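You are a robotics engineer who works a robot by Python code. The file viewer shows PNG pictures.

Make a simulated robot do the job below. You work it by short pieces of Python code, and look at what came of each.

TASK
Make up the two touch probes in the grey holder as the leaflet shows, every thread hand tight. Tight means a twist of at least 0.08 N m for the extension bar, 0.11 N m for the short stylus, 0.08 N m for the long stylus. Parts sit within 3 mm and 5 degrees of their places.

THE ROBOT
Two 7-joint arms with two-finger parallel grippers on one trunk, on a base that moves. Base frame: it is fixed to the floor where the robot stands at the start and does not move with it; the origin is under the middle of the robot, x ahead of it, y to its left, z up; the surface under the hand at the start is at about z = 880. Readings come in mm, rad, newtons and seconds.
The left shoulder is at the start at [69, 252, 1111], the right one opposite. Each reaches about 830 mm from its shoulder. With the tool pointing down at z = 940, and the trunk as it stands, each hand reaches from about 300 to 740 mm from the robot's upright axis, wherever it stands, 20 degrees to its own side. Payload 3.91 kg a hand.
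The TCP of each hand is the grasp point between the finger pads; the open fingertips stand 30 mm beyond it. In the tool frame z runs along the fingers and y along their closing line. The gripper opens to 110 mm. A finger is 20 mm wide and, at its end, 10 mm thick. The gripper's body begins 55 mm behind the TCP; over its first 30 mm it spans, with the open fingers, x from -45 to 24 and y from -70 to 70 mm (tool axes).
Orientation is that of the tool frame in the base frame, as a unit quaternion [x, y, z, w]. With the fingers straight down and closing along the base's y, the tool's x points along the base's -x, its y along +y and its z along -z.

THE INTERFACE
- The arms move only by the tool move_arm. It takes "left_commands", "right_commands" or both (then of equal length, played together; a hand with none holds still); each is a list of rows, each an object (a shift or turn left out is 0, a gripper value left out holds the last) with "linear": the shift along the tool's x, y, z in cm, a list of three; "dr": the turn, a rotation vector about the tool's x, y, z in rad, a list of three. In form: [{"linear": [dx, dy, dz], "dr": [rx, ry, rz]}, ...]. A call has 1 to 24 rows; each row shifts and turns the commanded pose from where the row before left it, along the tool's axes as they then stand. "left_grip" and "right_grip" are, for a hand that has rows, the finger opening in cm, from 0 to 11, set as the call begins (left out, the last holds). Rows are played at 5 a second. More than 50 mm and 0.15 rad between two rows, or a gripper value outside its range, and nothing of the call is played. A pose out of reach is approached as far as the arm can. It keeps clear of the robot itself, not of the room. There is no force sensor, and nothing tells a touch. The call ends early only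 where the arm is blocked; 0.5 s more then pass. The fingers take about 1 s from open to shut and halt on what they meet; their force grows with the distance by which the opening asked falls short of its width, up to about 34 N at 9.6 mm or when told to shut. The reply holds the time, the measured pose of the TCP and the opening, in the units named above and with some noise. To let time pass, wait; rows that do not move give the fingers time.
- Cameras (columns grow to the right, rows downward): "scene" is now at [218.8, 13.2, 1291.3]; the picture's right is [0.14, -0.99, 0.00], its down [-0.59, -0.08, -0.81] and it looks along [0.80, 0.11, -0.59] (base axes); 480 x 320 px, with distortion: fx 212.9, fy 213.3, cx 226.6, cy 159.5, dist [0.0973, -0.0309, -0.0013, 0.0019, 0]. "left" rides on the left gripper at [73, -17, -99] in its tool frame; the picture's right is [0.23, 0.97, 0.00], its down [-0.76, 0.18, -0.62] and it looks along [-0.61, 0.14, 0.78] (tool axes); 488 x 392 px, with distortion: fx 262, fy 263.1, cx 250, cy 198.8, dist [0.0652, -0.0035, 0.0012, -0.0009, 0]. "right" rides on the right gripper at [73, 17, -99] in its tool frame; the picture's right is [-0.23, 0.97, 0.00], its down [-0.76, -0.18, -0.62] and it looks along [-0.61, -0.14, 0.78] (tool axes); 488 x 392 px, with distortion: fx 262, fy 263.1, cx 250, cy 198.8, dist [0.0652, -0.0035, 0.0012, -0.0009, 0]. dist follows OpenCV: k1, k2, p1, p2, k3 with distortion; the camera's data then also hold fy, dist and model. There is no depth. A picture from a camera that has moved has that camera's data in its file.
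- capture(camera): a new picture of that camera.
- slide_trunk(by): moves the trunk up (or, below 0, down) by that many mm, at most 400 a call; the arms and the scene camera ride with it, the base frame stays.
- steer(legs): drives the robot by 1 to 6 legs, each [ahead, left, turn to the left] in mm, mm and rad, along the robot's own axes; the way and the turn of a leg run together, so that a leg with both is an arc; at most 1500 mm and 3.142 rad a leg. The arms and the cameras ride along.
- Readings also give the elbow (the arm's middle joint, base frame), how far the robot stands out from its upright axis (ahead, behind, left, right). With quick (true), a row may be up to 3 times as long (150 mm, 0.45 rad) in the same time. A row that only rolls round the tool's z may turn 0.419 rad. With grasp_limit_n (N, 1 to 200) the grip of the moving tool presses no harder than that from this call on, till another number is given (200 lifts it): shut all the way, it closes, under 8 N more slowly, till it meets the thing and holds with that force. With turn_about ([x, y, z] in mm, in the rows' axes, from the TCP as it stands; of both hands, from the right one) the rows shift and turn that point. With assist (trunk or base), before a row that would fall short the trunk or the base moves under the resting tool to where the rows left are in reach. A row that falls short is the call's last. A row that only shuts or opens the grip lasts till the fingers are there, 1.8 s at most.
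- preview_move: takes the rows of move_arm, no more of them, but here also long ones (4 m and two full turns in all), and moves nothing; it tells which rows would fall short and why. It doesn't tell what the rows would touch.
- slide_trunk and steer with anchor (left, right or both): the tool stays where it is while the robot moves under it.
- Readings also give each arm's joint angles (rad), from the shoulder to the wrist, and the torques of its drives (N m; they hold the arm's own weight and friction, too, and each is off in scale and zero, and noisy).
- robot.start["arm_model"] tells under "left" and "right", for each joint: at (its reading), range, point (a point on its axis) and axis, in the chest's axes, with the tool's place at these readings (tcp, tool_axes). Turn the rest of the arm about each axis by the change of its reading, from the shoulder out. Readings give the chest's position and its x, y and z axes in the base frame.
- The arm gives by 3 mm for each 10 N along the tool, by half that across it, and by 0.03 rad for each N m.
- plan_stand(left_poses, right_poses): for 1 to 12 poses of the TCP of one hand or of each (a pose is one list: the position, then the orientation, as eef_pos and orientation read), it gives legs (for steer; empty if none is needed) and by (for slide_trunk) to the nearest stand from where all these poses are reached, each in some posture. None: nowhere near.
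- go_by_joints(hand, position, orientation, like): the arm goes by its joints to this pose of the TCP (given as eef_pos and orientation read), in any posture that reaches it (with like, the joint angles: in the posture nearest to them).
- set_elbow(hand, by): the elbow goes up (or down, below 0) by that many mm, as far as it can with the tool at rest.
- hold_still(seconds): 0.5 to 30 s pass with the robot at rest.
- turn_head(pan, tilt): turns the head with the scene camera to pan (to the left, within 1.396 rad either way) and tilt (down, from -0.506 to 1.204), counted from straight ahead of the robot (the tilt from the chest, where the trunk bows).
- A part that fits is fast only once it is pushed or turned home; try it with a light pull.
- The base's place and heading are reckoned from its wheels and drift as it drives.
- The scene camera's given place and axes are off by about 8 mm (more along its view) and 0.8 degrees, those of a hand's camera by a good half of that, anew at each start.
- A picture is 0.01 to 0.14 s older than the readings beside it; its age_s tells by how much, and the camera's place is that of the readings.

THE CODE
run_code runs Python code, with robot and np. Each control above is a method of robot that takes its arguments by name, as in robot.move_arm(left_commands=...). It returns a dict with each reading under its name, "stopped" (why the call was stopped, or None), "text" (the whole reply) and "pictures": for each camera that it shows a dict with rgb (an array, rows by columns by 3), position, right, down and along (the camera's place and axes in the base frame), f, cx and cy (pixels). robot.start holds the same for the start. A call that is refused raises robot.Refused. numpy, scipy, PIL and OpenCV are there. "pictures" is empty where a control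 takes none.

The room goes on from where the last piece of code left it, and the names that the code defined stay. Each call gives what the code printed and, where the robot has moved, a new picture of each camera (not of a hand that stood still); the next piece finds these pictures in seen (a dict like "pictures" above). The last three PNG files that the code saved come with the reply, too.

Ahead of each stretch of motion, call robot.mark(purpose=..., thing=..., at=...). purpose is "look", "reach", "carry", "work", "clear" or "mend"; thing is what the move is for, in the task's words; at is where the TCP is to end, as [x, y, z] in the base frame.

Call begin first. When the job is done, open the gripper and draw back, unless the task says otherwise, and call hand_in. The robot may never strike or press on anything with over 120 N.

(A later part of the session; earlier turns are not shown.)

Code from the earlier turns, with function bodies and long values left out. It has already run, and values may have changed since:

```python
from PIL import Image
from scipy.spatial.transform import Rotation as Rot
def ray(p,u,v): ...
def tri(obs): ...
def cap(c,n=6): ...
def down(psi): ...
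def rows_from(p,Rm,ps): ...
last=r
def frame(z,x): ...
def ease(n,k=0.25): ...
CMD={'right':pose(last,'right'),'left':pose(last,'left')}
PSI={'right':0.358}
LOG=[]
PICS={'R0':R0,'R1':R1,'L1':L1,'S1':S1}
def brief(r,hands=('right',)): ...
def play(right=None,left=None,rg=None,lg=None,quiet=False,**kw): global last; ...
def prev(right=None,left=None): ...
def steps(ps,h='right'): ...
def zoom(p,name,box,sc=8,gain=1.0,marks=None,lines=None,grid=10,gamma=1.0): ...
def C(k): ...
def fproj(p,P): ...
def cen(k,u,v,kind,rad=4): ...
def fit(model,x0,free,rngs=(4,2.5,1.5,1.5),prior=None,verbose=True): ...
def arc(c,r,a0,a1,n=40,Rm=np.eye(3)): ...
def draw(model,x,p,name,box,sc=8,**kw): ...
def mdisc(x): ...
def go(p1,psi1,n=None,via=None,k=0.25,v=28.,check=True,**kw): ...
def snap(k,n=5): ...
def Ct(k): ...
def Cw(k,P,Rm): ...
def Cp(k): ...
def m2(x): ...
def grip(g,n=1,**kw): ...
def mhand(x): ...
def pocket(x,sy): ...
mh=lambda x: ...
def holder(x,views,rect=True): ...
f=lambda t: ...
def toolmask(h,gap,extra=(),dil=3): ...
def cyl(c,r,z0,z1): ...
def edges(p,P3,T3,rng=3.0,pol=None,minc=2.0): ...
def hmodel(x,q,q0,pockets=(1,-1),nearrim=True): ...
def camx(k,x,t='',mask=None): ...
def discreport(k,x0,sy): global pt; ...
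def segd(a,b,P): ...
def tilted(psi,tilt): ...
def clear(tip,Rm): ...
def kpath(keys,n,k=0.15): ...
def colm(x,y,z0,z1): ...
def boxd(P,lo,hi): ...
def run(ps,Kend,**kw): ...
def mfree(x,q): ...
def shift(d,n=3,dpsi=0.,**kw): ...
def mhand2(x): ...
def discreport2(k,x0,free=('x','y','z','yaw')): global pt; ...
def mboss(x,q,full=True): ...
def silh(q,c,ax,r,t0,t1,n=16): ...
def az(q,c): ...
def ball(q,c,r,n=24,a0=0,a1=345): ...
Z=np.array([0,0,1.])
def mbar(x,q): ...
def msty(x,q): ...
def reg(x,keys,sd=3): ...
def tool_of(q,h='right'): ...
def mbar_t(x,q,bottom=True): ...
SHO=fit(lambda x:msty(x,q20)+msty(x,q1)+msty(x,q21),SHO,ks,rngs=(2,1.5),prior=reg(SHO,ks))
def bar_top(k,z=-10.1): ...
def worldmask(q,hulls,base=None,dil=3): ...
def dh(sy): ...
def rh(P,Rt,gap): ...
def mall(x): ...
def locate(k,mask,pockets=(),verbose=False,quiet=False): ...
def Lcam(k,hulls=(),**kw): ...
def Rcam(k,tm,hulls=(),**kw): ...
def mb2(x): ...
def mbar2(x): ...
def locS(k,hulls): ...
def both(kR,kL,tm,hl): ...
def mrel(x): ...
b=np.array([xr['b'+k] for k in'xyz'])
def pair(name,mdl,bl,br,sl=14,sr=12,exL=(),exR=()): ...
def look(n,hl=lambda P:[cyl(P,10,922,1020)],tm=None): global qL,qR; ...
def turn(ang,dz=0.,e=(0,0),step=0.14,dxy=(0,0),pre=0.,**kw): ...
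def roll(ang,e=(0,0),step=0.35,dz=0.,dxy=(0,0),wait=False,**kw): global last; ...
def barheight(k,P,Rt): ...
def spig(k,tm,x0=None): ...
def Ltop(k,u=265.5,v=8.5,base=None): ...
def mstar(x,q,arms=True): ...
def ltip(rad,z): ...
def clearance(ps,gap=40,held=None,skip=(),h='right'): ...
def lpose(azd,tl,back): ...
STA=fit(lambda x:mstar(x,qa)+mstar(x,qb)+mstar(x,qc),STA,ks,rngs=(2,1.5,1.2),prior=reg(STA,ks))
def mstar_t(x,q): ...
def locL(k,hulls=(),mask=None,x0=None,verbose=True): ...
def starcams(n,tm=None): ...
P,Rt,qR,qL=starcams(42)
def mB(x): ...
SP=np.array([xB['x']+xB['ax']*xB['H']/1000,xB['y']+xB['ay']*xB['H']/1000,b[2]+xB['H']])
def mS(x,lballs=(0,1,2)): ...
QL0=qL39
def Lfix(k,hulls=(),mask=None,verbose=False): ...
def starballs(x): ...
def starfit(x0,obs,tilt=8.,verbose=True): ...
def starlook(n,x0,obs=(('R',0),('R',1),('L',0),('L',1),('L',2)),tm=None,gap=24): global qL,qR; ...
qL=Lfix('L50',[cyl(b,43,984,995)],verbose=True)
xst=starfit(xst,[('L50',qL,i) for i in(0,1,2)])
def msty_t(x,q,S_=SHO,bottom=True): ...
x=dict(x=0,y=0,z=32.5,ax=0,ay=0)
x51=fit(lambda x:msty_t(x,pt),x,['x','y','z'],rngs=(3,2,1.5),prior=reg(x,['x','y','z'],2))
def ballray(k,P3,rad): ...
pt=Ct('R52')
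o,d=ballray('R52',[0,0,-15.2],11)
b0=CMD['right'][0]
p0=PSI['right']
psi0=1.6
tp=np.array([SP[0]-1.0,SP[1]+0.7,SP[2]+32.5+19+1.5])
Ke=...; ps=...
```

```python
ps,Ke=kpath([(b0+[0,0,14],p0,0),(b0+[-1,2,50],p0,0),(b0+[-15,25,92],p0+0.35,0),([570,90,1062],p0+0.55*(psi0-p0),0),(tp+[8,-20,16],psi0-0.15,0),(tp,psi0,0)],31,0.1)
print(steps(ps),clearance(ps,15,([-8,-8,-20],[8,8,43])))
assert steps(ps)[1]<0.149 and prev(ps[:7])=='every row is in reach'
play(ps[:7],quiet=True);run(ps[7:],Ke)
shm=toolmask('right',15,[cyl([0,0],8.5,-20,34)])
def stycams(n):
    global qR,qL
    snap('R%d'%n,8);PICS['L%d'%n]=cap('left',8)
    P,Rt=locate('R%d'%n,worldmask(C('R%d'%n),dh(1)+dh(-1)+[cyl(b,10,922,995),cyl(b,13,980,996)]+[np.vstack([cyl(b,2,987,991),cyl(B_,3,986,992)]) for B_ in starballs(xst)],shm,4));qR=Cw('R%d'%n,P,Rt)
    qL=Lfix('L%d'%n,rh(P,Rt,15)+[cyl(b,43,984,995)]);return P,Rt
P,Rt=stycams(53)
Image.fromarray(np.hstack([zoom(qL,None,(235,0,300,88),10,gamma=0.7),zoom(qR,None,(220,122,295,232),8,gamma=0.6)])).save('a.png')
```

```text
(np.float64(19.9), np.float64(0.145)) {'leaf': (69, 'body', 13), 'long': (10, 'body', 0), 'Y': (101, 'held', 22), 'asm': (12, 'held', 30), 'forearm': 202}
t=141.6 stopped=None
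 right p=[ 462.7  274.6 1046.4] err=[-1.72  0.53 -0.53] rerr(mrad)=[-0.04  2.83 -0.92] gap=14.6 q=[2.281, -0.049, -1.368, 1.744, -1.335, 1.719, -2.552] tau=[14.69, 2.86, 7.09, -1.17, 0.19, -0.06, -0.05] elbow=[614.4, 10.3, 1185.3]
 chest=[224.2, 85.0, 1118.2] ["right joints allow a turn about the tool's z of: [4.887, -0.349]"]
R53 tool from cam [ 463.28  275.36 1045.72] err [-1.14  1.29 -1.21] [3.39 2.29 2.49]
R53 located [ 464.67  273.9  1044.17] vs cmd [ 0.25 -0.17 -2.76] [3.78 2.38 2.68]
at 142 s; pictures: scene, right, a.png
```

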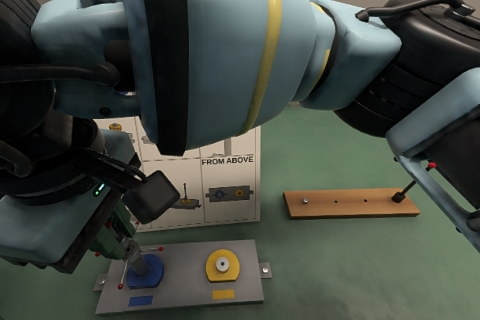

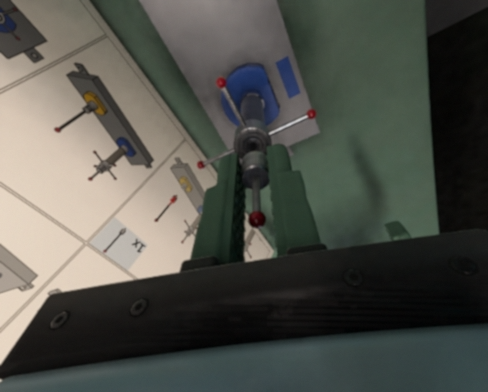

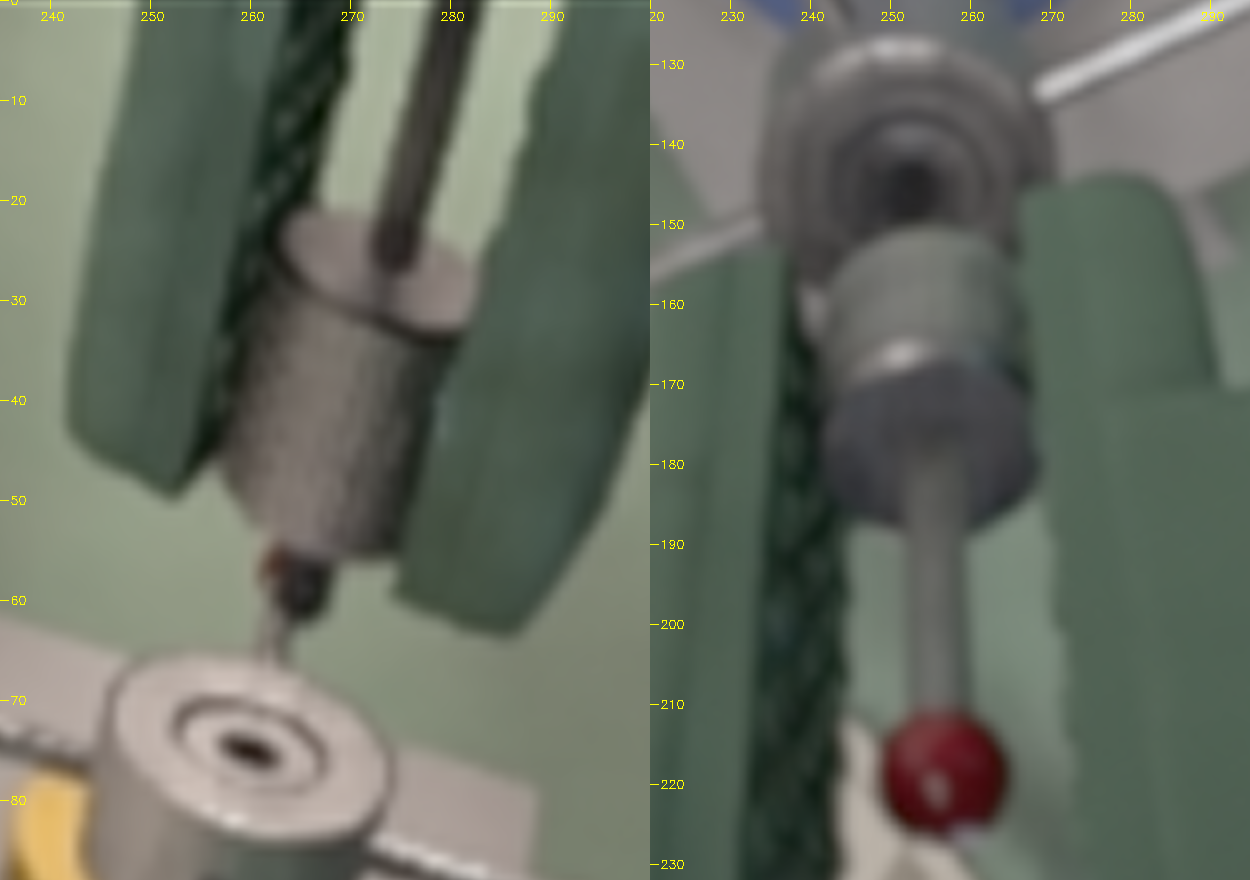

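```python
def mrel2(x,seehole=True):
    c=np.array([x['x'],x['y'],x['z']]);ax=np.array([x['ax'],x['ay'],1000.])/1000;h=np.array([x['bx'],x['by'],x['bz']]);aR,aL=az(qR,c),az(qL,c);r=SHO['r'];t=c+ax*x['h']
    o=[(qR,*arc(c,r,aR-55,aR+55,16),None),(qR,*arc(t,r-.2,aR+115,aR+160,6),None),(qR,*arc(t,r-.2,aR+200,aR+245,6),None),(qR,*ball(qR,c+ax*SHO['H'],SHO['rb'],16,40,320),None)]
    o+=[(qR,*e,None) for e in silh(qR,c,ax,SHO['rs'],26,40,10)]+[(qL,*e,None) for e in silh(qL,c,ax,SHO['rs'],23,32,10)]
    o+=[(qL,*arc(c,r,aL-80,aL-30,8),None),(qL,*arc(c,r,aL+25,aL+45,4),None),(qL,*arc(t,r-.2,aL+115,aL+160,6),None),(qL,*arc(t,r-.2,aL+200,aL+235,6),None)]
    o+=[(qL,*arc(h+[0,0,.3],STA['r']-0.1,aL-120,aL+120,30),None),(qR,*arc(h+[0,0,.3],STA['r'],aR+70,aR+100,6),None),(qR,*arc(h+[0,0,.3],STA['r'],aR-100,aR-70,6),None)]
    if seehole:o+=[(qL,*arc(h,2.3,0,340,14),None),(qR,*arc(h,2.3,aR-110,aR+110,12),None)]
    return o
hS,e=tri([(qL,*cen('L53',259.6,75,'dark',4)),(qR,*cen('R53',252.5,145.3,'dark',5))]);print('hole',hS,e,hS-SP)
c0=P+Rt@[0,-0.1,32.3];x=dict(x=c0[0],y=c0[1],z=c0[2],ax=0,ay=0,h=16.3,bx=hS[0],by=hS[1],bz=hS[2])
xq=fit(mrel2,x,list(x),prior={**reg(x,['x','y','z','bx','by','bz'],2),'ax':(0,10),'ay':(0,10),'h':(16.2,.5)},rngs=(2,1.5,1.2))
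c=np.array([xq[k] for k in'xyz']);h_=np.array([xq['b'+k] for k in'xyz']);print('hub base - hole',c-h_,c-hS,'in tool',Rt.T@(c-P))
pair('a.png',mrel2(xq),(243,15,288,90),(230,125,280,195),sl=9,sr=8,exL=[arc(c-[0,0,7.3],2,0,360)[0]])
```

```text
hole [465.51 273.31 993.9 ] [0.2, 0.2] [ 0.09 -0.06 -0.03]
{'x': 464.65, 'y': 273.66, 'z': 1013.45, 'ax': -1.02, 'ay': -20.91, 'h': 15.61, 'bx': 465.71, 'by': 272.77, 'bz': 993.75} n 171 med 0.18
hub base - hole [-1.06  0.88 19.7 ] [-0.87  0.35 19.55] in tool [ 0.36 -0.04 30.72]
at 142 s; pictures: a.png
```

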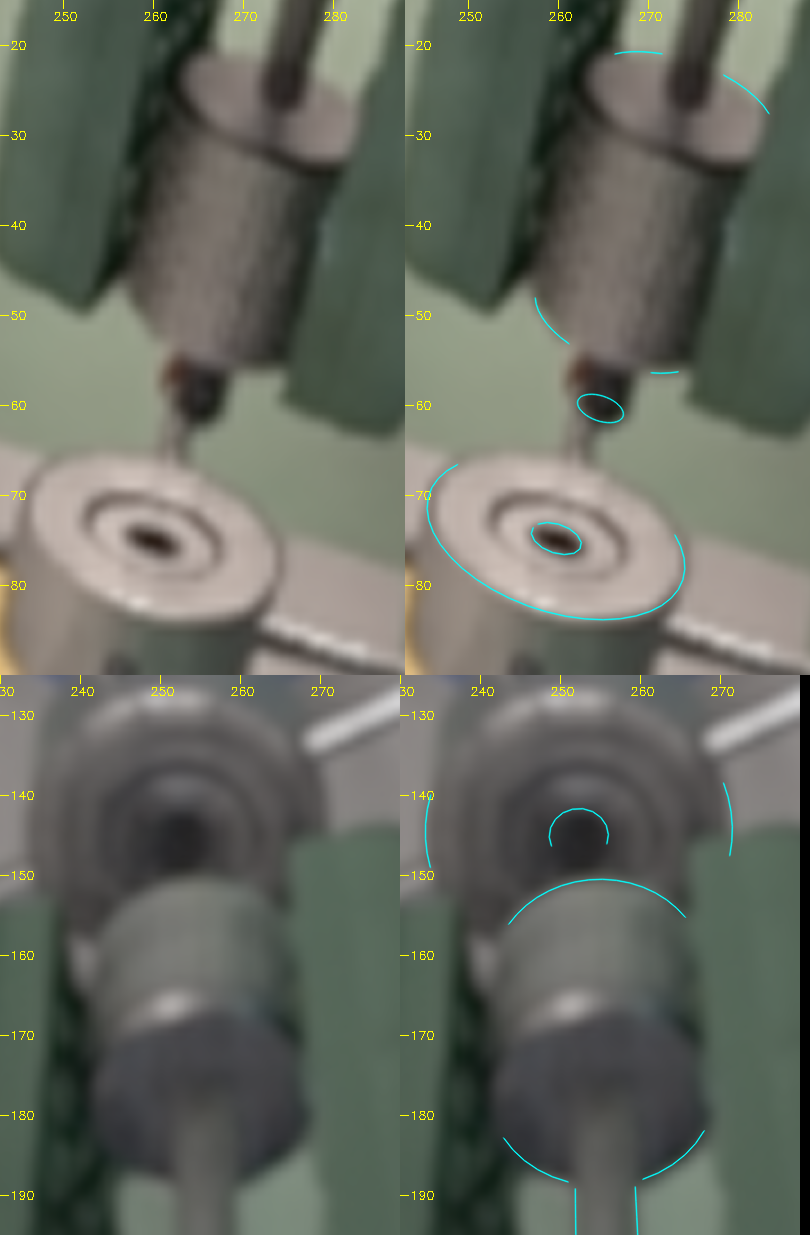

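```python
shift([0.95,-0.4,-10.3],4)
P,Rt=stycams(54)
cT=np.array([0.36,-0.04,30.72]);c0=P+Rt@cT;print('by hand pose',c0-hS)
x=dict(xq,x=c0[0],y=c0[1],z=c0[2])
def mrel3(x):
    o=mrel2(x,False);return o
xq2=fit(mrel3,x,['x','y','z'],prior=reg(x,['x','y','z'],2),rngs=(2,1.5,1.2))
c=np.array([xq2[k] for k in'xyz']);print('hub base - hole',c-hS,'in tool',Rt.T@(c-P))
pair('a.png',[],(243,35,283,90),(230,130,280,185),sl=12,sr=10,exL=[arc(c-[0,0,7.3],2,0,360)[0],arc(hS,2.4,0,360)[0],np.array([hS,hS+[0,0,12]])],exR=[arc(hS,5.7,0,360)[0],arc(c,7.5,0,360)[0]])
```

```text
t=142.9 stopped=None
 right p=[ 465.6  274.1 1035.7] err=[ 0.23  0.43 -0.93] rerr(mrad)=[2.83 0.04 1.91] gap=14.6 q=[2.265, -0.045, -1.384, 1.754, -1.353, 1.707, -2.557] tau=[14.55, 3.16, 7.42, -1.08, 0.11, -0.14, -0.11] elbow=[619.3, 10.9, 1179.2]
 chest=[224.3, 84.8, 1118.2] ["right joints allow a turn about the tool's z of: [5.061, -0.349]"]
R54 tool from cam [ 465.61  274.82 1035.33] err [ 0.24  1.16 -1.29] [ 1.63 -0.95  5.03]
R54 located [ 466.24  274.44 1034.45] vs cmd [ 0.87  0.77 -2.18] [ 2.16 -0.72  5.47]
by hand pose [0.8  0.84 9.83]
{'x': 466.25, 'y': 274.12, 'z': 1003.89} n 137 med 0.18
hub base - hole [0.73 0.81 9.99] in tool [ 0.38  0.03 30.55]
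at 143 s; pictures: scene, right, a.png
```

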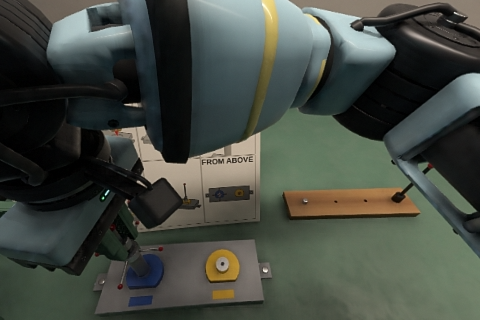

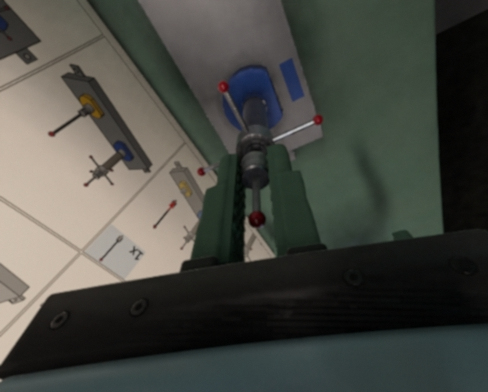

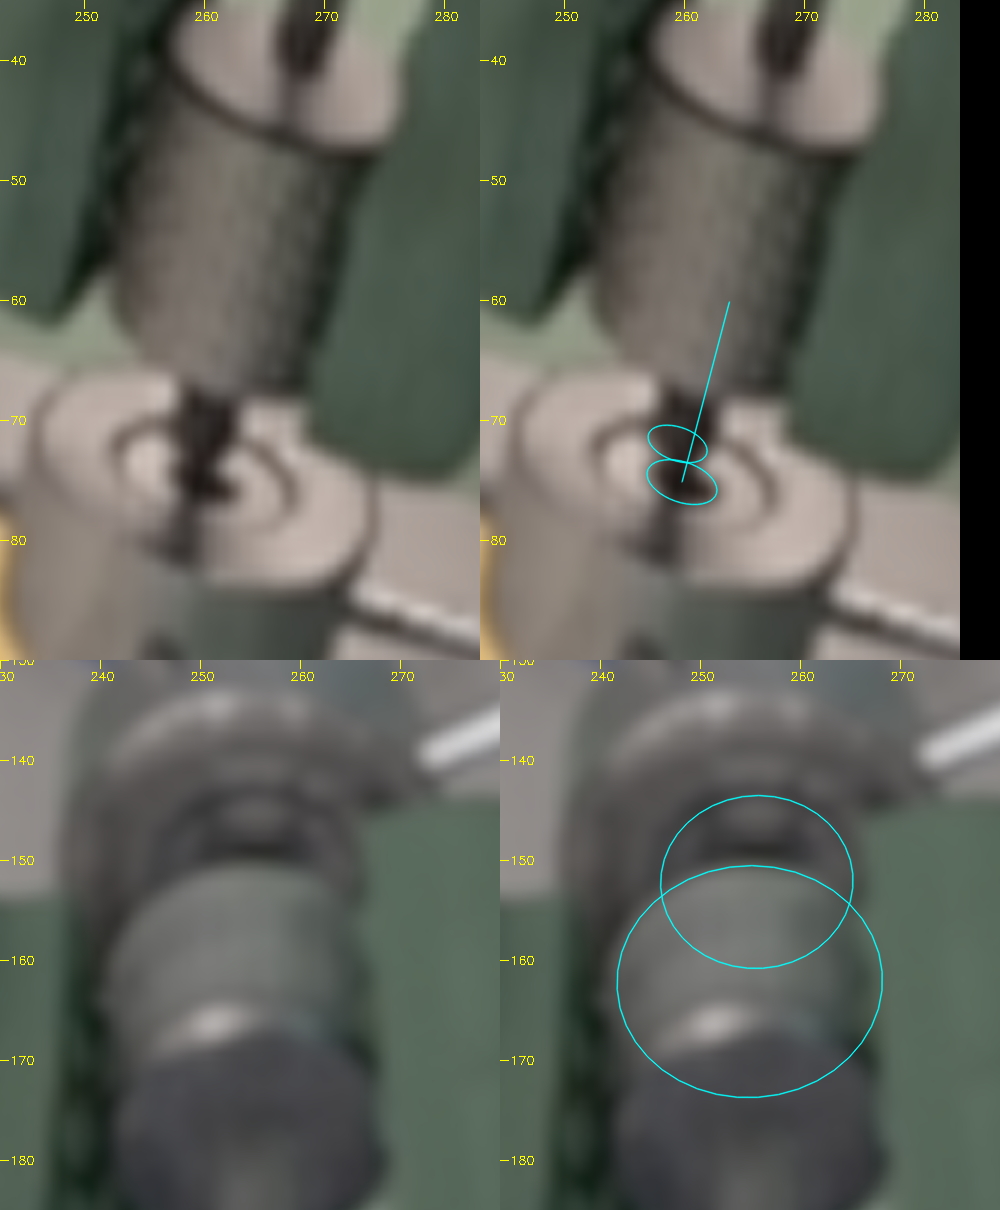

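```python
b0=CMD['right'][0];Rm=CMD['right'][1]
play([(b0+d,Rm) for d in([-.7,-.7,-0.6],[-.6,-.6,-1.6],[-.6,-.6,-3],[-.6,-.6,-4.8])])
P,Rt=stycams(55);c=P+Rt@cT;print('by hand pose',c-hS)
pair('a.png',[],(243,35,283,90),(230,130,280,185),sl=12,sr=10,exL=[arc(c-[0,0,7.3],2,0,360)[0],arc(hS,2.4,0,360)[0],np.array([hS,hS+[0,0,12]])],exR=[arc(hS,5.7,0,360)[0],arc(c,7.5,0,360)[0]])
```

```text
t=143.8 stopped=None
 right p=[ 466.1  273.7 1032.8] err=[1.33 0.63 0.97] rerr(mrad)=[2.83 0.04 1.91] gap=14.6 q=[2.258, -0.042, -1.389, 1.763, -1.36, 1.702, -2.552] tau=[14.89, 3.01, 7.05, -0.85, 0.24, -0.06, -0.13] elbow=[621.8, 10.2, 1173.6]
 chest=[224.3, 84.9, 1118.2] ["right joints allow a turn about the tool's z of: [5.236, -0.349]"]
R55 tool from cam [ 464.97  273.21 1030.77] err [ 0.2   0.14 -1.05] [2.38 0.01 5.61]
R55 located [ 465.99  272.99 1030.48] vs cmd [ 1.22 -0.08 -1.34] [4.32 0.23 5.36]
by hand pose [ 0.52 -0.54  5.86]
at 144 s; pictures: scene, right, a.png
```

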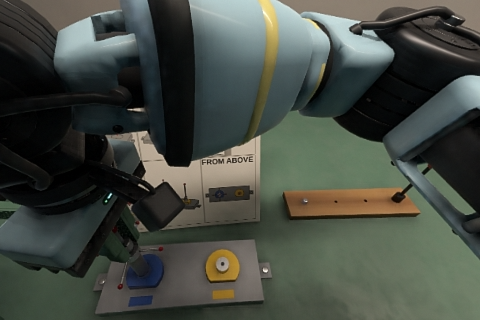

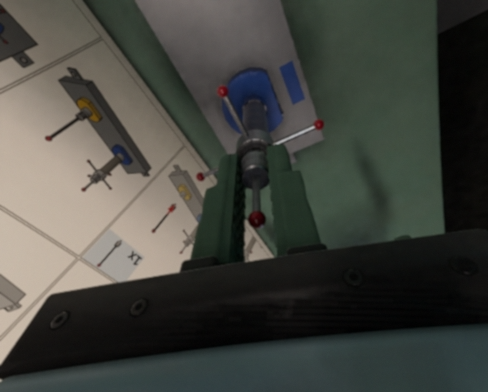

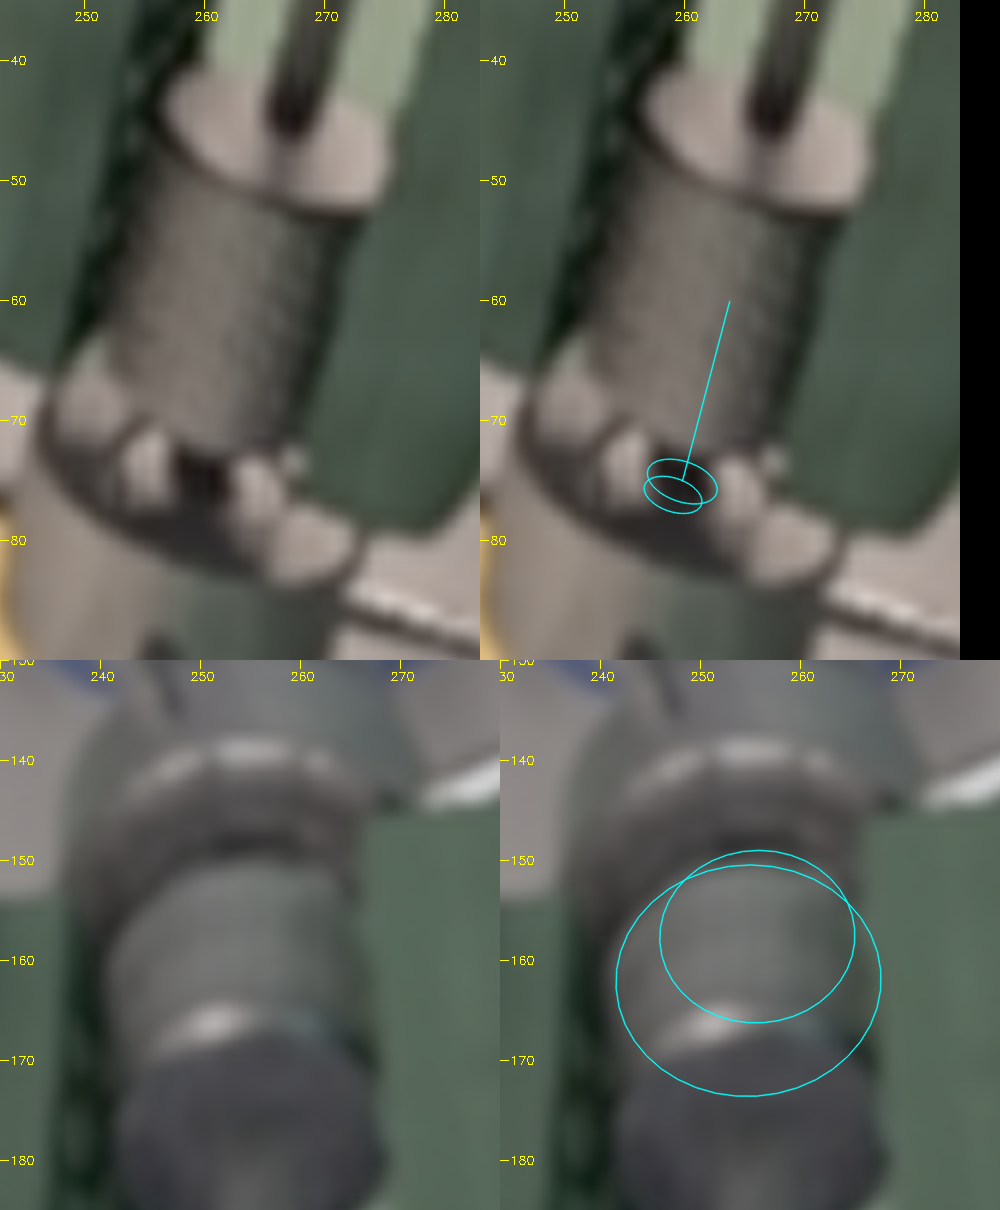

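```python
robot.mark(purpose="work",thing="screw the short stylus into the extension bar",at=[464.6,273.3,1026])
ES=(0.45,0.0)
turn(1.5,dz=-0.2,pre=-3.1,e=ES,dxy=(-0.2,0.2),grasp_limit_n=16)
def styrep(n):
    global xst
    P,Rt=stycams(n);c=P+Rt@cT;print('hub base - hole by hand pose',c-hS)
    xst=starfit(xst,[('L%d'%n,qL,i) for i in(0,1,2)]);print('star-SP',xst[:3]-SP)
    Image.fromarray(np.hstack([zoom(qL,None,(200,0,320,125),6,gamma=0.7),zoom(qR,None,(195,90,315,240),5,gamma=0.6)])).save('a.png');return P,Rt
P,Rt=styrep(56)
```

```text
t=146.4 stopped=None
 right p=[ 464.6  274.8 1028.9] err=[-0.43  1.94  0.37] rerr(mrad)=[ 0.1  -2.    2.01] gap=14.9 q=[2.367, -0.028, -1.499, 1.765, -1.274, 1.576, -1.082] tau=[13.38, 3.78, 5.15, -2.15, 0.06, 0.08, -0.13] elbow=[612.2, 0.3, 1209.2]
 chest=[223.7, 84.0, 1122.1] ["right joints allow a turn about the tool's z of: [3.665, -1.92]"]
R56 tool from cam [ 464.39  273.85 1028.37] err [-0.65  0.99 -0.16] [-0.18 -0.94  2.95]
R56 located [ 465.34  274.25 1028.19] vs cmd [ 0.3   1.39 -0.34] [-2.15 -0.69  3.28]
hub base - hole by hand pose [-0.51  0.8   3.57]
star [465.38 273.41 994.43  14.65   1.81   1.01] res px [ 0.  -0.  -0.   0.1 -0.  -0. ]
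star-SP [-0.04  0.04  0.5 ]
at 146 s; pictures: scene, right, a.png
```

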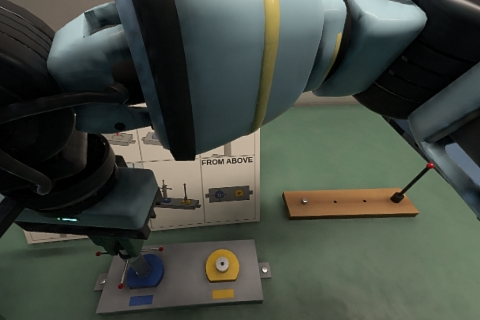

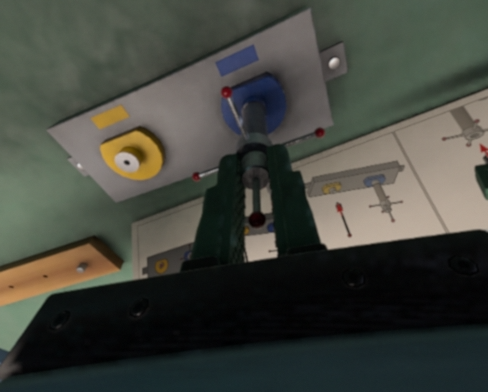

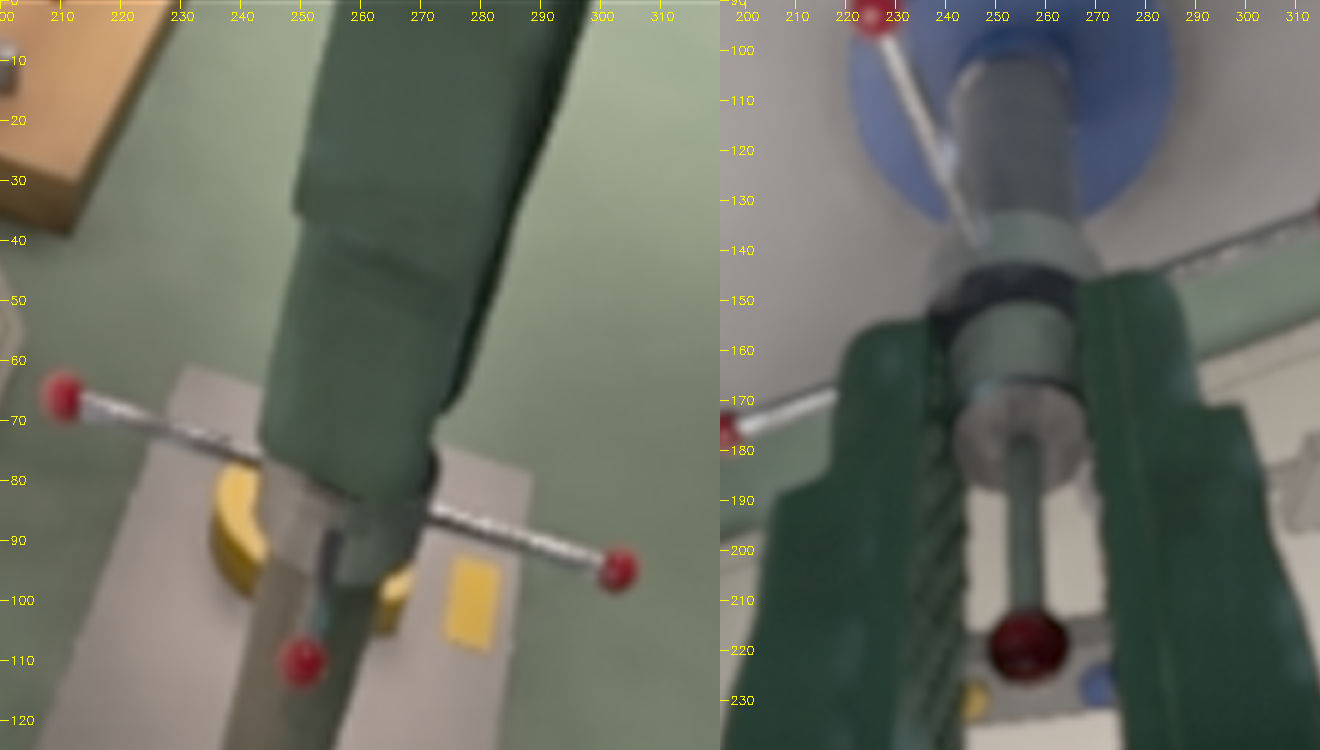

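```python
roll(4.15,e=ES,step=0.3,dz=-0.3)
P,Rt=styrep(57)
```

```text
t=149.8 stopped=None
 right p=[ 464.2  274.4 1028.5] err=[-0.11  1.23  0.27] rerr(mrad)=[4.47 0.04 1.68] gap=14.9 q=[2.779, -0.07, -1.855, 1.772, -0.894, 1.176, 2.862] tau=[12.19, 6.27, 4.01, -2.81, 0.3, 0.28, -0.09] elbow=[552.3, -6.2, 1320.2]
 chest=[224.0, 84.4, 1121.7] ["right joints allow a turn about the tool's z of: [0.175, -6.109]"]
R57 tool from cam [ 465.18  273.31 1027.35] err [ 0.88  0.14 -0.88] [ 5.36 -0.49  0.91]
R57 located [ 465.56  272.65 1027.53] vs cmd [ 1.25 -0.52 -0.7 ] [ 5.44 -0.59  3.07]
hub base - hole by hand pose [ 0.32 -0.75  2.91]
star [465.39 272.92 994.42  14.57   7.83  -1.96] res px [ 0.1 -0.  -0.1  0.1  0.  -0.1]
star-SP [-0.03 -0.45  0.5 ]
at 150 s; pictures: scene, right, a.png
```

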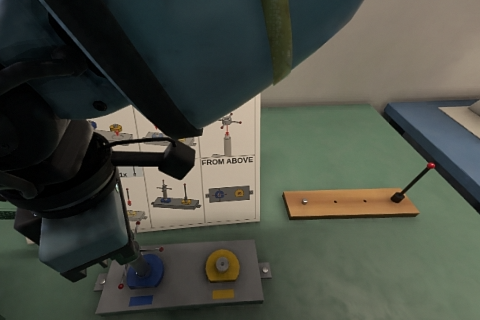

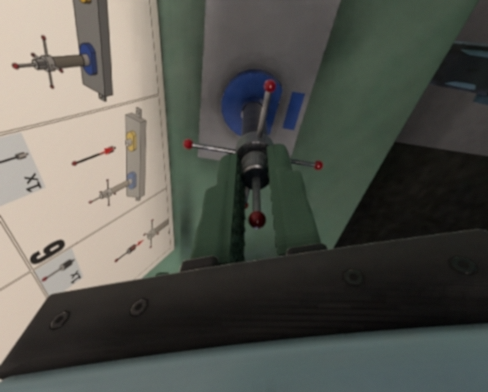

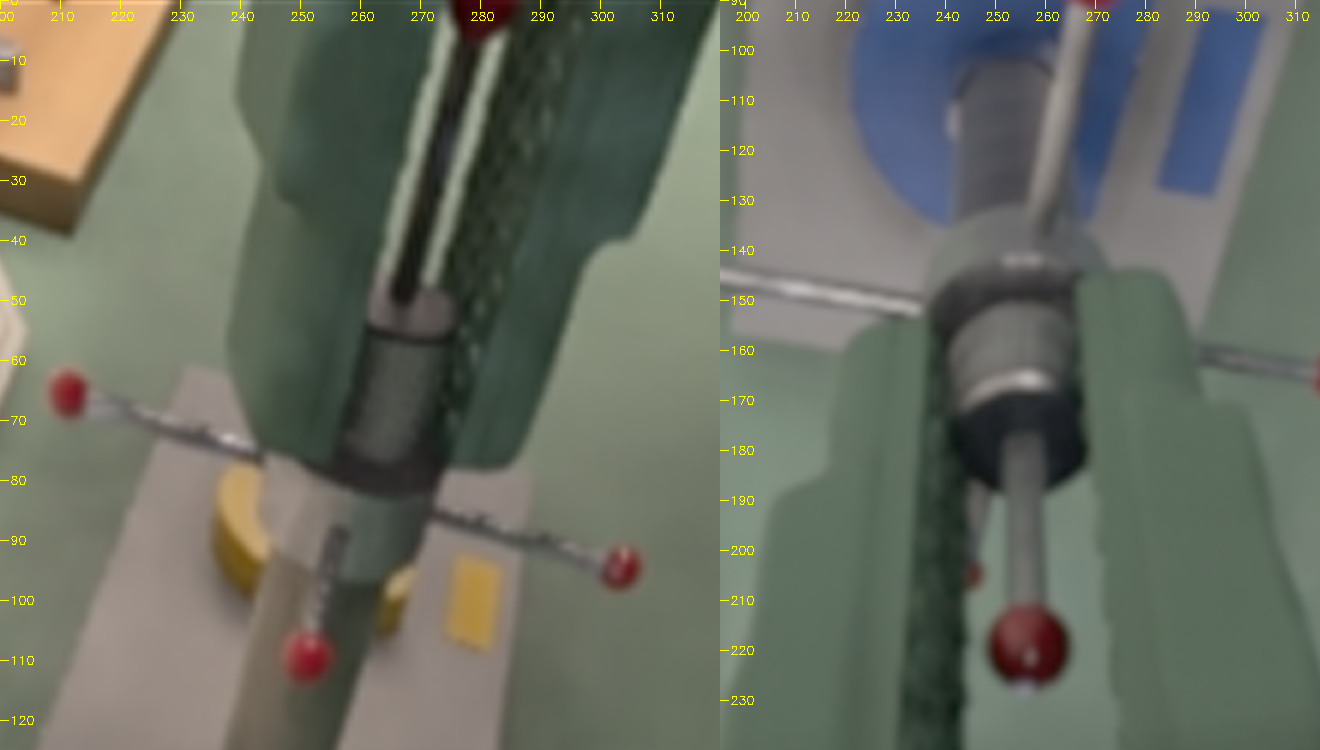

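```python
def styh(k,q=None):
    q=q or Lfix(k,[cyl(b,43,984,995),cyl(b,30,995,1100)]);q=dict(q);q.pop('mask',None)
    def m(x):
        v=(hS-q['position'])[:2];v/=np.linalg.norm(v);c=np.array([hS[0]-v[1]*x['s'],hS[1]+v[0]*x['s'],x['z']]);a=az(q,c)
        return [(q,*ball(q,c+[0,0,46.8],SHO['rb'],16,115,245),[0,-1,0])]+[(q,*e,None) for e in silh(q,c,Z,SHO['rs'],22,38,12)]
    x=fit(m,dict(s=0,z=hS[2]+2),['s','z'],rngs=(4,3,2,1.5),verbose=False);return round(x['z']-hS[2],2),round(x['s'],2)
def styh(k,q=None,pol=None):
    q=q or Lfix(k,[cyl(b,43,984,995),cyl(b,30,995,1100)]);q=dict(q);q.pop('mask',None)
    def m(x):
        v=(hS-q['position'])[:2];v/=np.linalg.norm(v);c=np.array([hS[0]-v[1]*x['s'],hS[1]+v[0]*x['s'],x['z']]);a=az(q,c)
        return [(q,*arc(c+[0,0,15.6],SHO['r']-.2,a+150,a+210,10),None),(q,*arc(c+[0,0,15.6],SHO['r']-.2,a-40,a+40,12),None)]+[(q,*e,None) for e in silh(q,c,Z,SHO['rs'],24,38,12)]
    x=fit(m,dict(s=0,z=hS[2]+2),['s','z'],rngs=(2.5,2,1.5),verbose=False);return round(x['z']-hS[2],2),round(x['s'],2)
print(styh('L57'))
c_=np.array([464.5,273.3])
roll(-5.65,step=0.39,dz=1029.8-CMD['right'][0][2],dxy=c_-CMD['right'][0][:2],wait=True,rg=24)
PICS['L58']=cap('left',6);print(styh('L58'));qL=Lfix('L58',[cyl(b,43,984,995),cyl(b,30,995,1100)]);xst=starfit(xst,[('L58',qL,i) for i in(0,1,2)])
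zoom(qL,'b.png',(240,0,300,95),8,gamma=0.7)
roll(5.65,step=0.33,dz=-1.6,wait=True,rg=0,grasp_limit_n=16)
P,Rt=styrep(59);print(styh('L59'))
```

```text
(np.float64(3.64), np.float64(-0.26))
t=153.9 stopped=None
 right p=[ 464.4  275.2 1029.2] err=[-0.1  1.9 -0.6] rerr(mrad)=[ 2.79  2.87 10.4 ] gap=23.9 q=[2.241, -0.045, -1.388, 1.763, -1.37, 1.705, -2.553] tau=[15.05, 2.59, 7.37, -0.95, 0.14, 0.04, -0.11] elbow=[620.2, 10.9, 1171.2]
 chest=[224.1, 84.1, 1122.1] ["right joints allow a turn about the tool's z of: [5.411, -0.349]"]
(np.float64(2.27), np.float64(-0.21))
star [465.54 272.87 993.98  14.73   4.49  -1.02] res px [ 0.1 -0.  -0.1  0.1  0.  -0.1]
t=158.9 stopped=None
 right p=[ 464.9  274.9 1028.6] err=[0.4 1.6 0.4] rerr(mrad)=[ 3.55  2.72 -0.11] gap=14.9 q=[2.8, -0.077, -1.874, 1.765, -0.864, 1.159, 2.838] tau=[12.07, 6.04, 3.58, -4.23, 0.05, -0.02, -0.15] elbow=[547.9, -4.8, 1323.5]
 chest=[225.1, 84.9, 1121.3] ["right joints allow a turn about the tool's z of: [0.175, -6.109]"]
R59 tool from cam [ 465.03  274.39 1029.34] err [0.53 1.09 1.14] [4.25 4.8  1.32]
R59 located [ 466.3   273.27 1027.56] vs cmd [ 1.8  -0.03 -0.64] [4.53 4.55 5.85]
hub base - hole by hand pose [ 0.9  -0.16  2.94]
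star [466.27 272.25 993.66  14.68   7.96   2.87] res px [ 0.1 -0.1 -0.   0.2 -0.  -0.1]
star-SP [ 0.85 -1.12 -0.27]
(np.float64(2.73), np.float64(0.49))
at 159 s; pictures: scene, b.png, a.png
```

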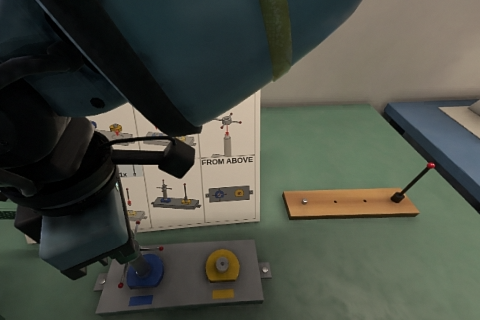

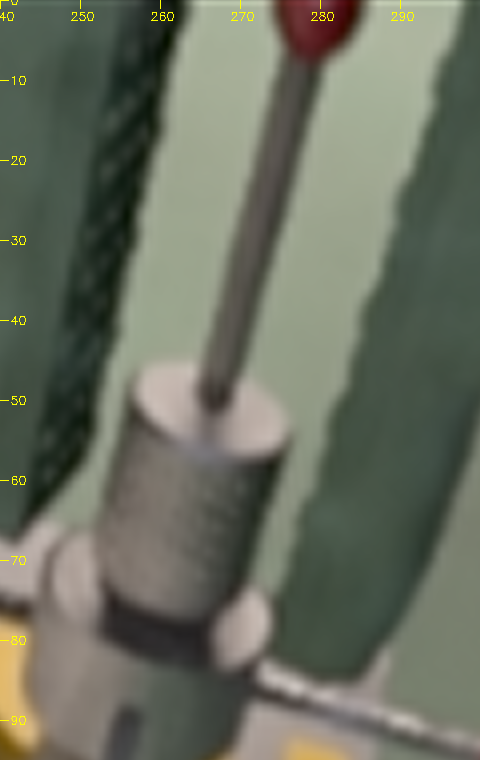

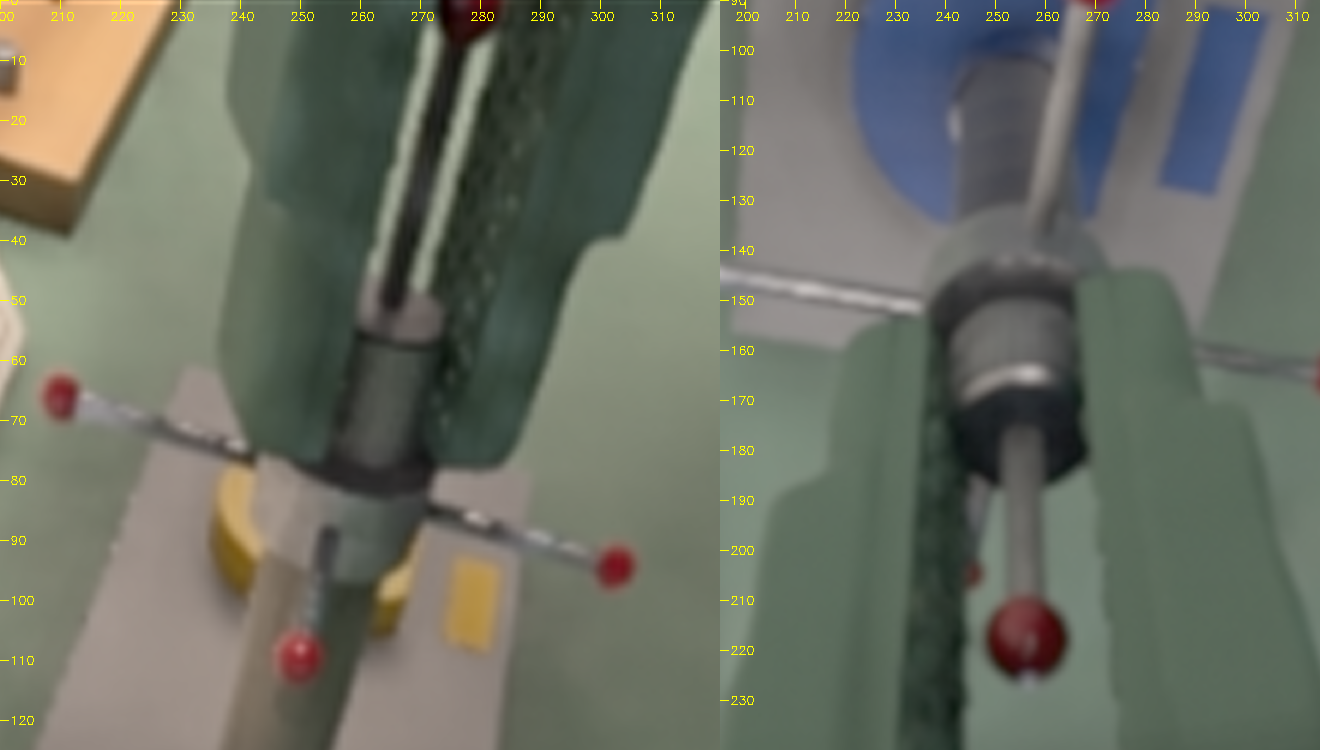

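```python
roll(-5.65,step=0.39,dz=1.4,dxy=(-0.2,0),wait=True,rg=24)
PICS['L60']=cap('left',6);print(styh('L60'))
roll(5.65,step=0.33,dz=-1.6,wait=True,rg=0,grasp_limit_n=16)
P,Rt=styrep(61);print(styh('L61'))
ballL=starballs(np.r_[SP+[0,0,.3],14.54,0,0])[1];print(ballL)
Bp=lpose(110,0.3,0);pr_=CMD['right'][0]
rs=[(pr_,down(a)) for a in(-2,0,1.6,1.6,1.6,1,.4,-.2,-.7,-1.1,-1.45,-1.8,-2.2,-3,-4.05)]
print(prev(rs,[CMD['left']]*3+[Bp]*12))
```

```text
t=163.0 stopped=None
 right p=[ 464.5  274.9 1029.4] err=[ 0.2  1.6 -0.2] rerr(mrad)=[-0.04  2.83 13.22] gap=23.8 q=[2.204, -0.054, -1.349, 1.763, -1.401, 1.754, -2.55] tau=[14.78, 1.24, 7.06, -0.97, 0.27, 0.05, -0.04] elbow=[617.7, 14.7, 1158.0]
 chest=[225.2, 84.6, 1119.4] ["right joints allow a turn about the tool's z of: [5.76, -0.349]"]
(np.float64(2.6), np.float64(-0.23))
t=168.0 stopped=None
 right p=[ 464.4  274.7 1028.6] err=[0.1 1.4 0.6] rerr(mrad)=[6.23 3.64 1.68] gap=14.9 q=[2.768, -0.068, -1.847, 1.768, -0.904, 1.185, 2.866] tau=[11.76, 6.54, 3.91, -4.14, 0.03, 0.04, -0.07] elbow=[554.1, -7.6, 1314.3]
 chest=[224.4, 85.1, 1122.2] ["right joints allow a turn about the tool's z of: [0.175, -6.109]"]
R61 tool from cam [ 465.13  274.9  1028.29] err [0.83 1.6  0.29] [3.99 0.46 3.32]
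R61 located [ 465.61  273.26 1027.7 ] vs cmd [ 1.31 -0.04 -0.3 ] [4.27 0.09 8.28]
hub base - hole by hand pose [ 0.35 -0.17  3.08]
star [465.75 272.94 993.95  14.59   2.53  -1.5 ] res px [ 0.1  0.  -0.   0.1 -0.  -0.1]
star-SP [ 0.33 -0.43  0.03]
(np.float64(1.74), np.float64(0.02))
[455.59 311.29 988.75]
every row is in reach
at 168 s; pictures: scene, a.png
```

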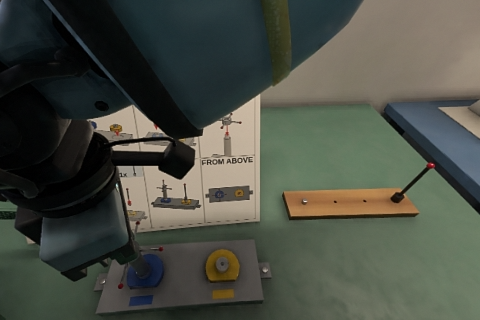

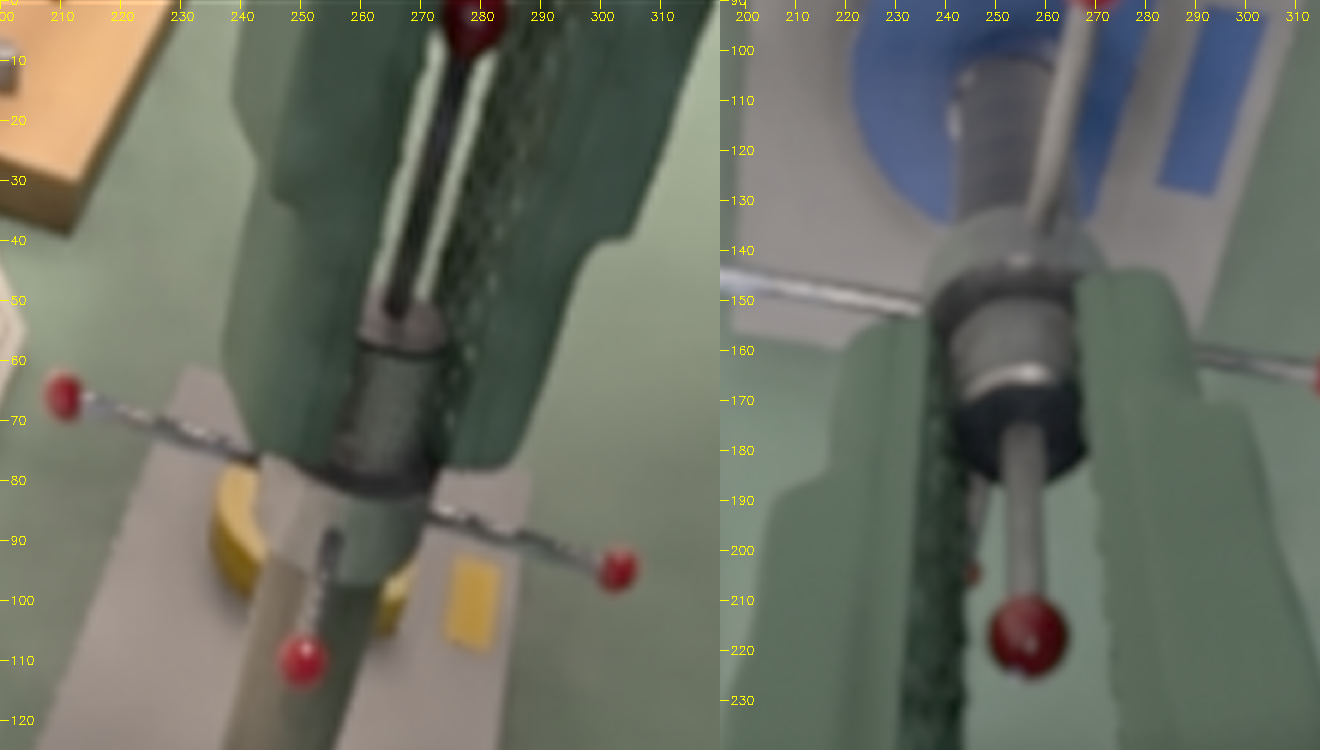

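```python
def ballbottom(k):
    a=PICS[k]['rgb'];m=(a[...,0]-a[...,1])/(a[...,0]+a[...,1]+20);sub=m[0:18,268:288];w=np.clip((sub-0.08)/0.12,0,1)
    col=w.sum(0);j=np.argsort(col)[-4:];return col[j].mean().round(2)
for k in(56,57,58,59,60,61):
    k_='L%d'%k;print(k,ballbottom(k_),cen(k_,211,66,'red',6),cen(k_,303,95,'red',6))
Image.fromarray(np.hstack([zoom(PICS['L%d'%k],None,(250,0,288,90),7.5,gamma=0.6) for k in(57,58,59,60,61)])).save('a.png')
```

```text
56 0.0 [210.65  66.15] [303.36  94.9 ]
57 7.85 [211.45  65.58] [303.87  94.92]
58 8.38 [211.25  66.31] [303.53  95.18]
59 7.87 [210.08  65.87] [302.6   94.46]
60 9.58 [211.13  66.27] [303.49  95.11]
61 10.5 [210.78  66.02] [303.14  95.2 ]
at 168 s; pictures: a.png
```

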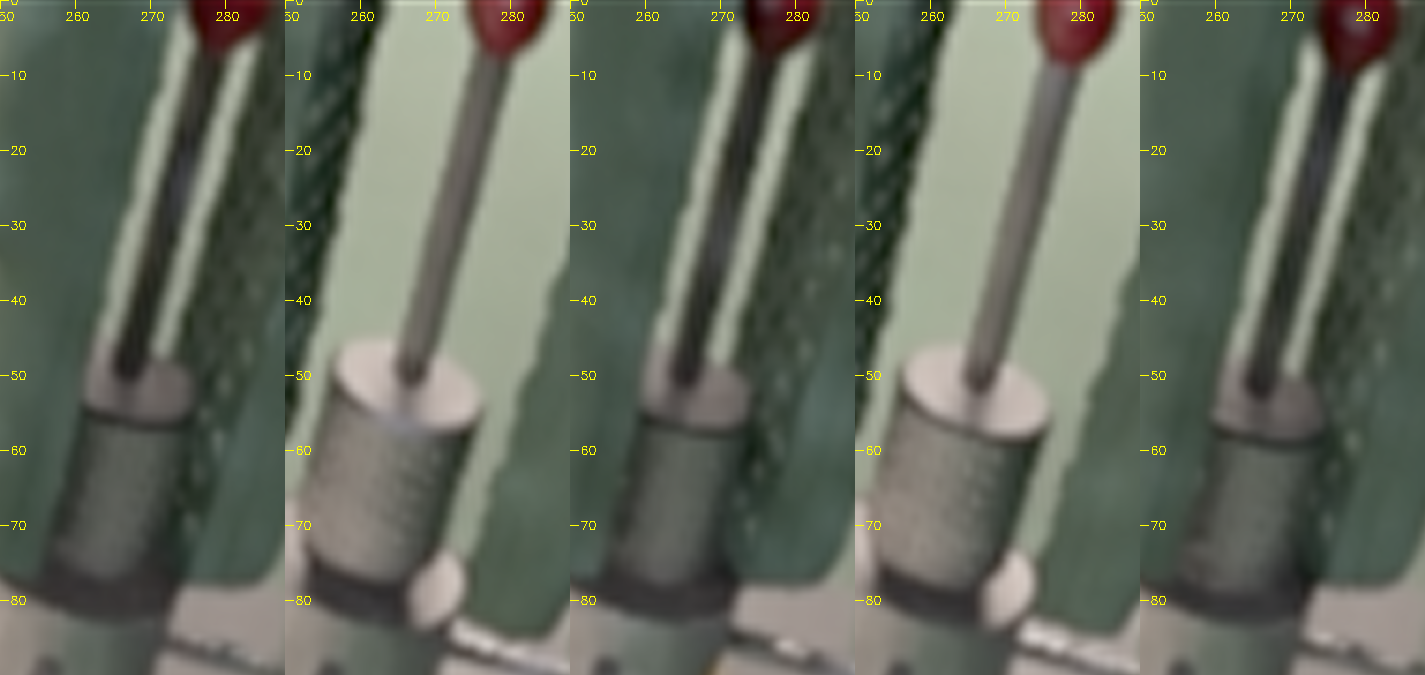

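```python
PLt,RLt=tool_of(QL0,'left');print(PLt,PLt-CMD['left'][0],Rot.from_matrix(RLt@CMD['left'][1].T).as_rotvec()*1000)
ballL=starballs(np.r_[SP+[0,0,.3],15.3,0,0])[1]
tgt=ballL-RLt@[3,0,26];dL=tgt-PLt;print(dL,RLt.T@dL)
P0,R0_=CMD['right'];pl0,Rl0=CMD['left'];n=15
w=np.ones(n);w[[0,-1]]=0.7;w=w/w.sum()*-5.65
rr=[{'linear':[0,0,0]},{'linear':[float(v) for v in R0_.T@[0,0,1.4]/10]}]+[{'dr':[0,0,float(a)]} for a in w]
pls=[(pl0,Rl0)]*4+[(pl0+dL*t,Rl0) for t in ease(13,0.35)]
lr=rows_from(pl0,Rl0,pls)
t=robot.preview_move(right_commands=rr,left_commands=lr)['text'];print(t)
if t=='every row is in reach':
    robot.mark(purpose="reach",thing="star stylus, to steady it while the short stylus is tightened",at=[float(v) for v in pl0+dL])
    r=robot.move_arm(right_commands=rr,left_commands=lr,right_grip=2.4,left_grip=2.0);last=r;LOG.append(r)
    PSI['right']+=5.65;CMD['right']=(P0+[0,0,1.4],down(PSI['right']));CMD['left']=(pl0+dL,Rl0);brief(r,('right','left'))
    snap('R62',6);snap('L62',8);snap('S62',4)
    zoom(PICS['L62'],'a.png',(150,10,350,250),5,gamma=0.7);zoom(PICS['R62'],'b.png',(150,60,380,260),5,gamma=0.6)
```

```text
[ 423.95  400.87 1014.42] [ 0.26  1.5  -1.54] [-6.26  3.3  -4.43]
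[ 22.46 -65.47 -20.97] [ 0.07  0.87 72.32]
every row is in reach
t=172.7 stopped=None
 right p=[ 464.8  274.6 1028.7] err=[ 0.5  1.3 -0.7] rerr(mrad)=[2.79 2.87 7.57] gap=23.9 q=[2.189, -0.052, -1.34, 1.766, -1.412, 1.763, -2.543] tau=[15.32, 1.42, 7.07, -0.38, 0.3, -0.06, -0.16] elbow=[620.6, 11.3, 1157.6]
 left p=[446.2 334.2 994.8] err=[ 0.05  0.3  -0.19] rerr(mrad)=[-5.96  2.12 -0.05] gap=20.1 q=[2.009, 1.395, -1.728, 2.367, 2.662, -0.602, 1.752] tau=[6.25, 1.62, 8.24, 3.0, 0.49, 0.06, 0.1] elbow=[120.2, 659.6, 1099.3]
 chest=[222.8, 85.4, 1120.7] ["left joints allow a turn about the tool's z of: [4.887, -1.396]", "right joints allow a turn about the tool's z of: [5.76, -0.349]"]
R62 tool from cam [ 465.97  274.21 1028.07] err [ 1.67  0.91 -1.33] [1.96 4.82 8.64]
L62 tool from cam [446.26 334.46 995.15] err [0.11 0.56 0.16] [-4.    2.12 -3.19]
at 173 s; pictures: scene, right, left, a.png, b.png
```

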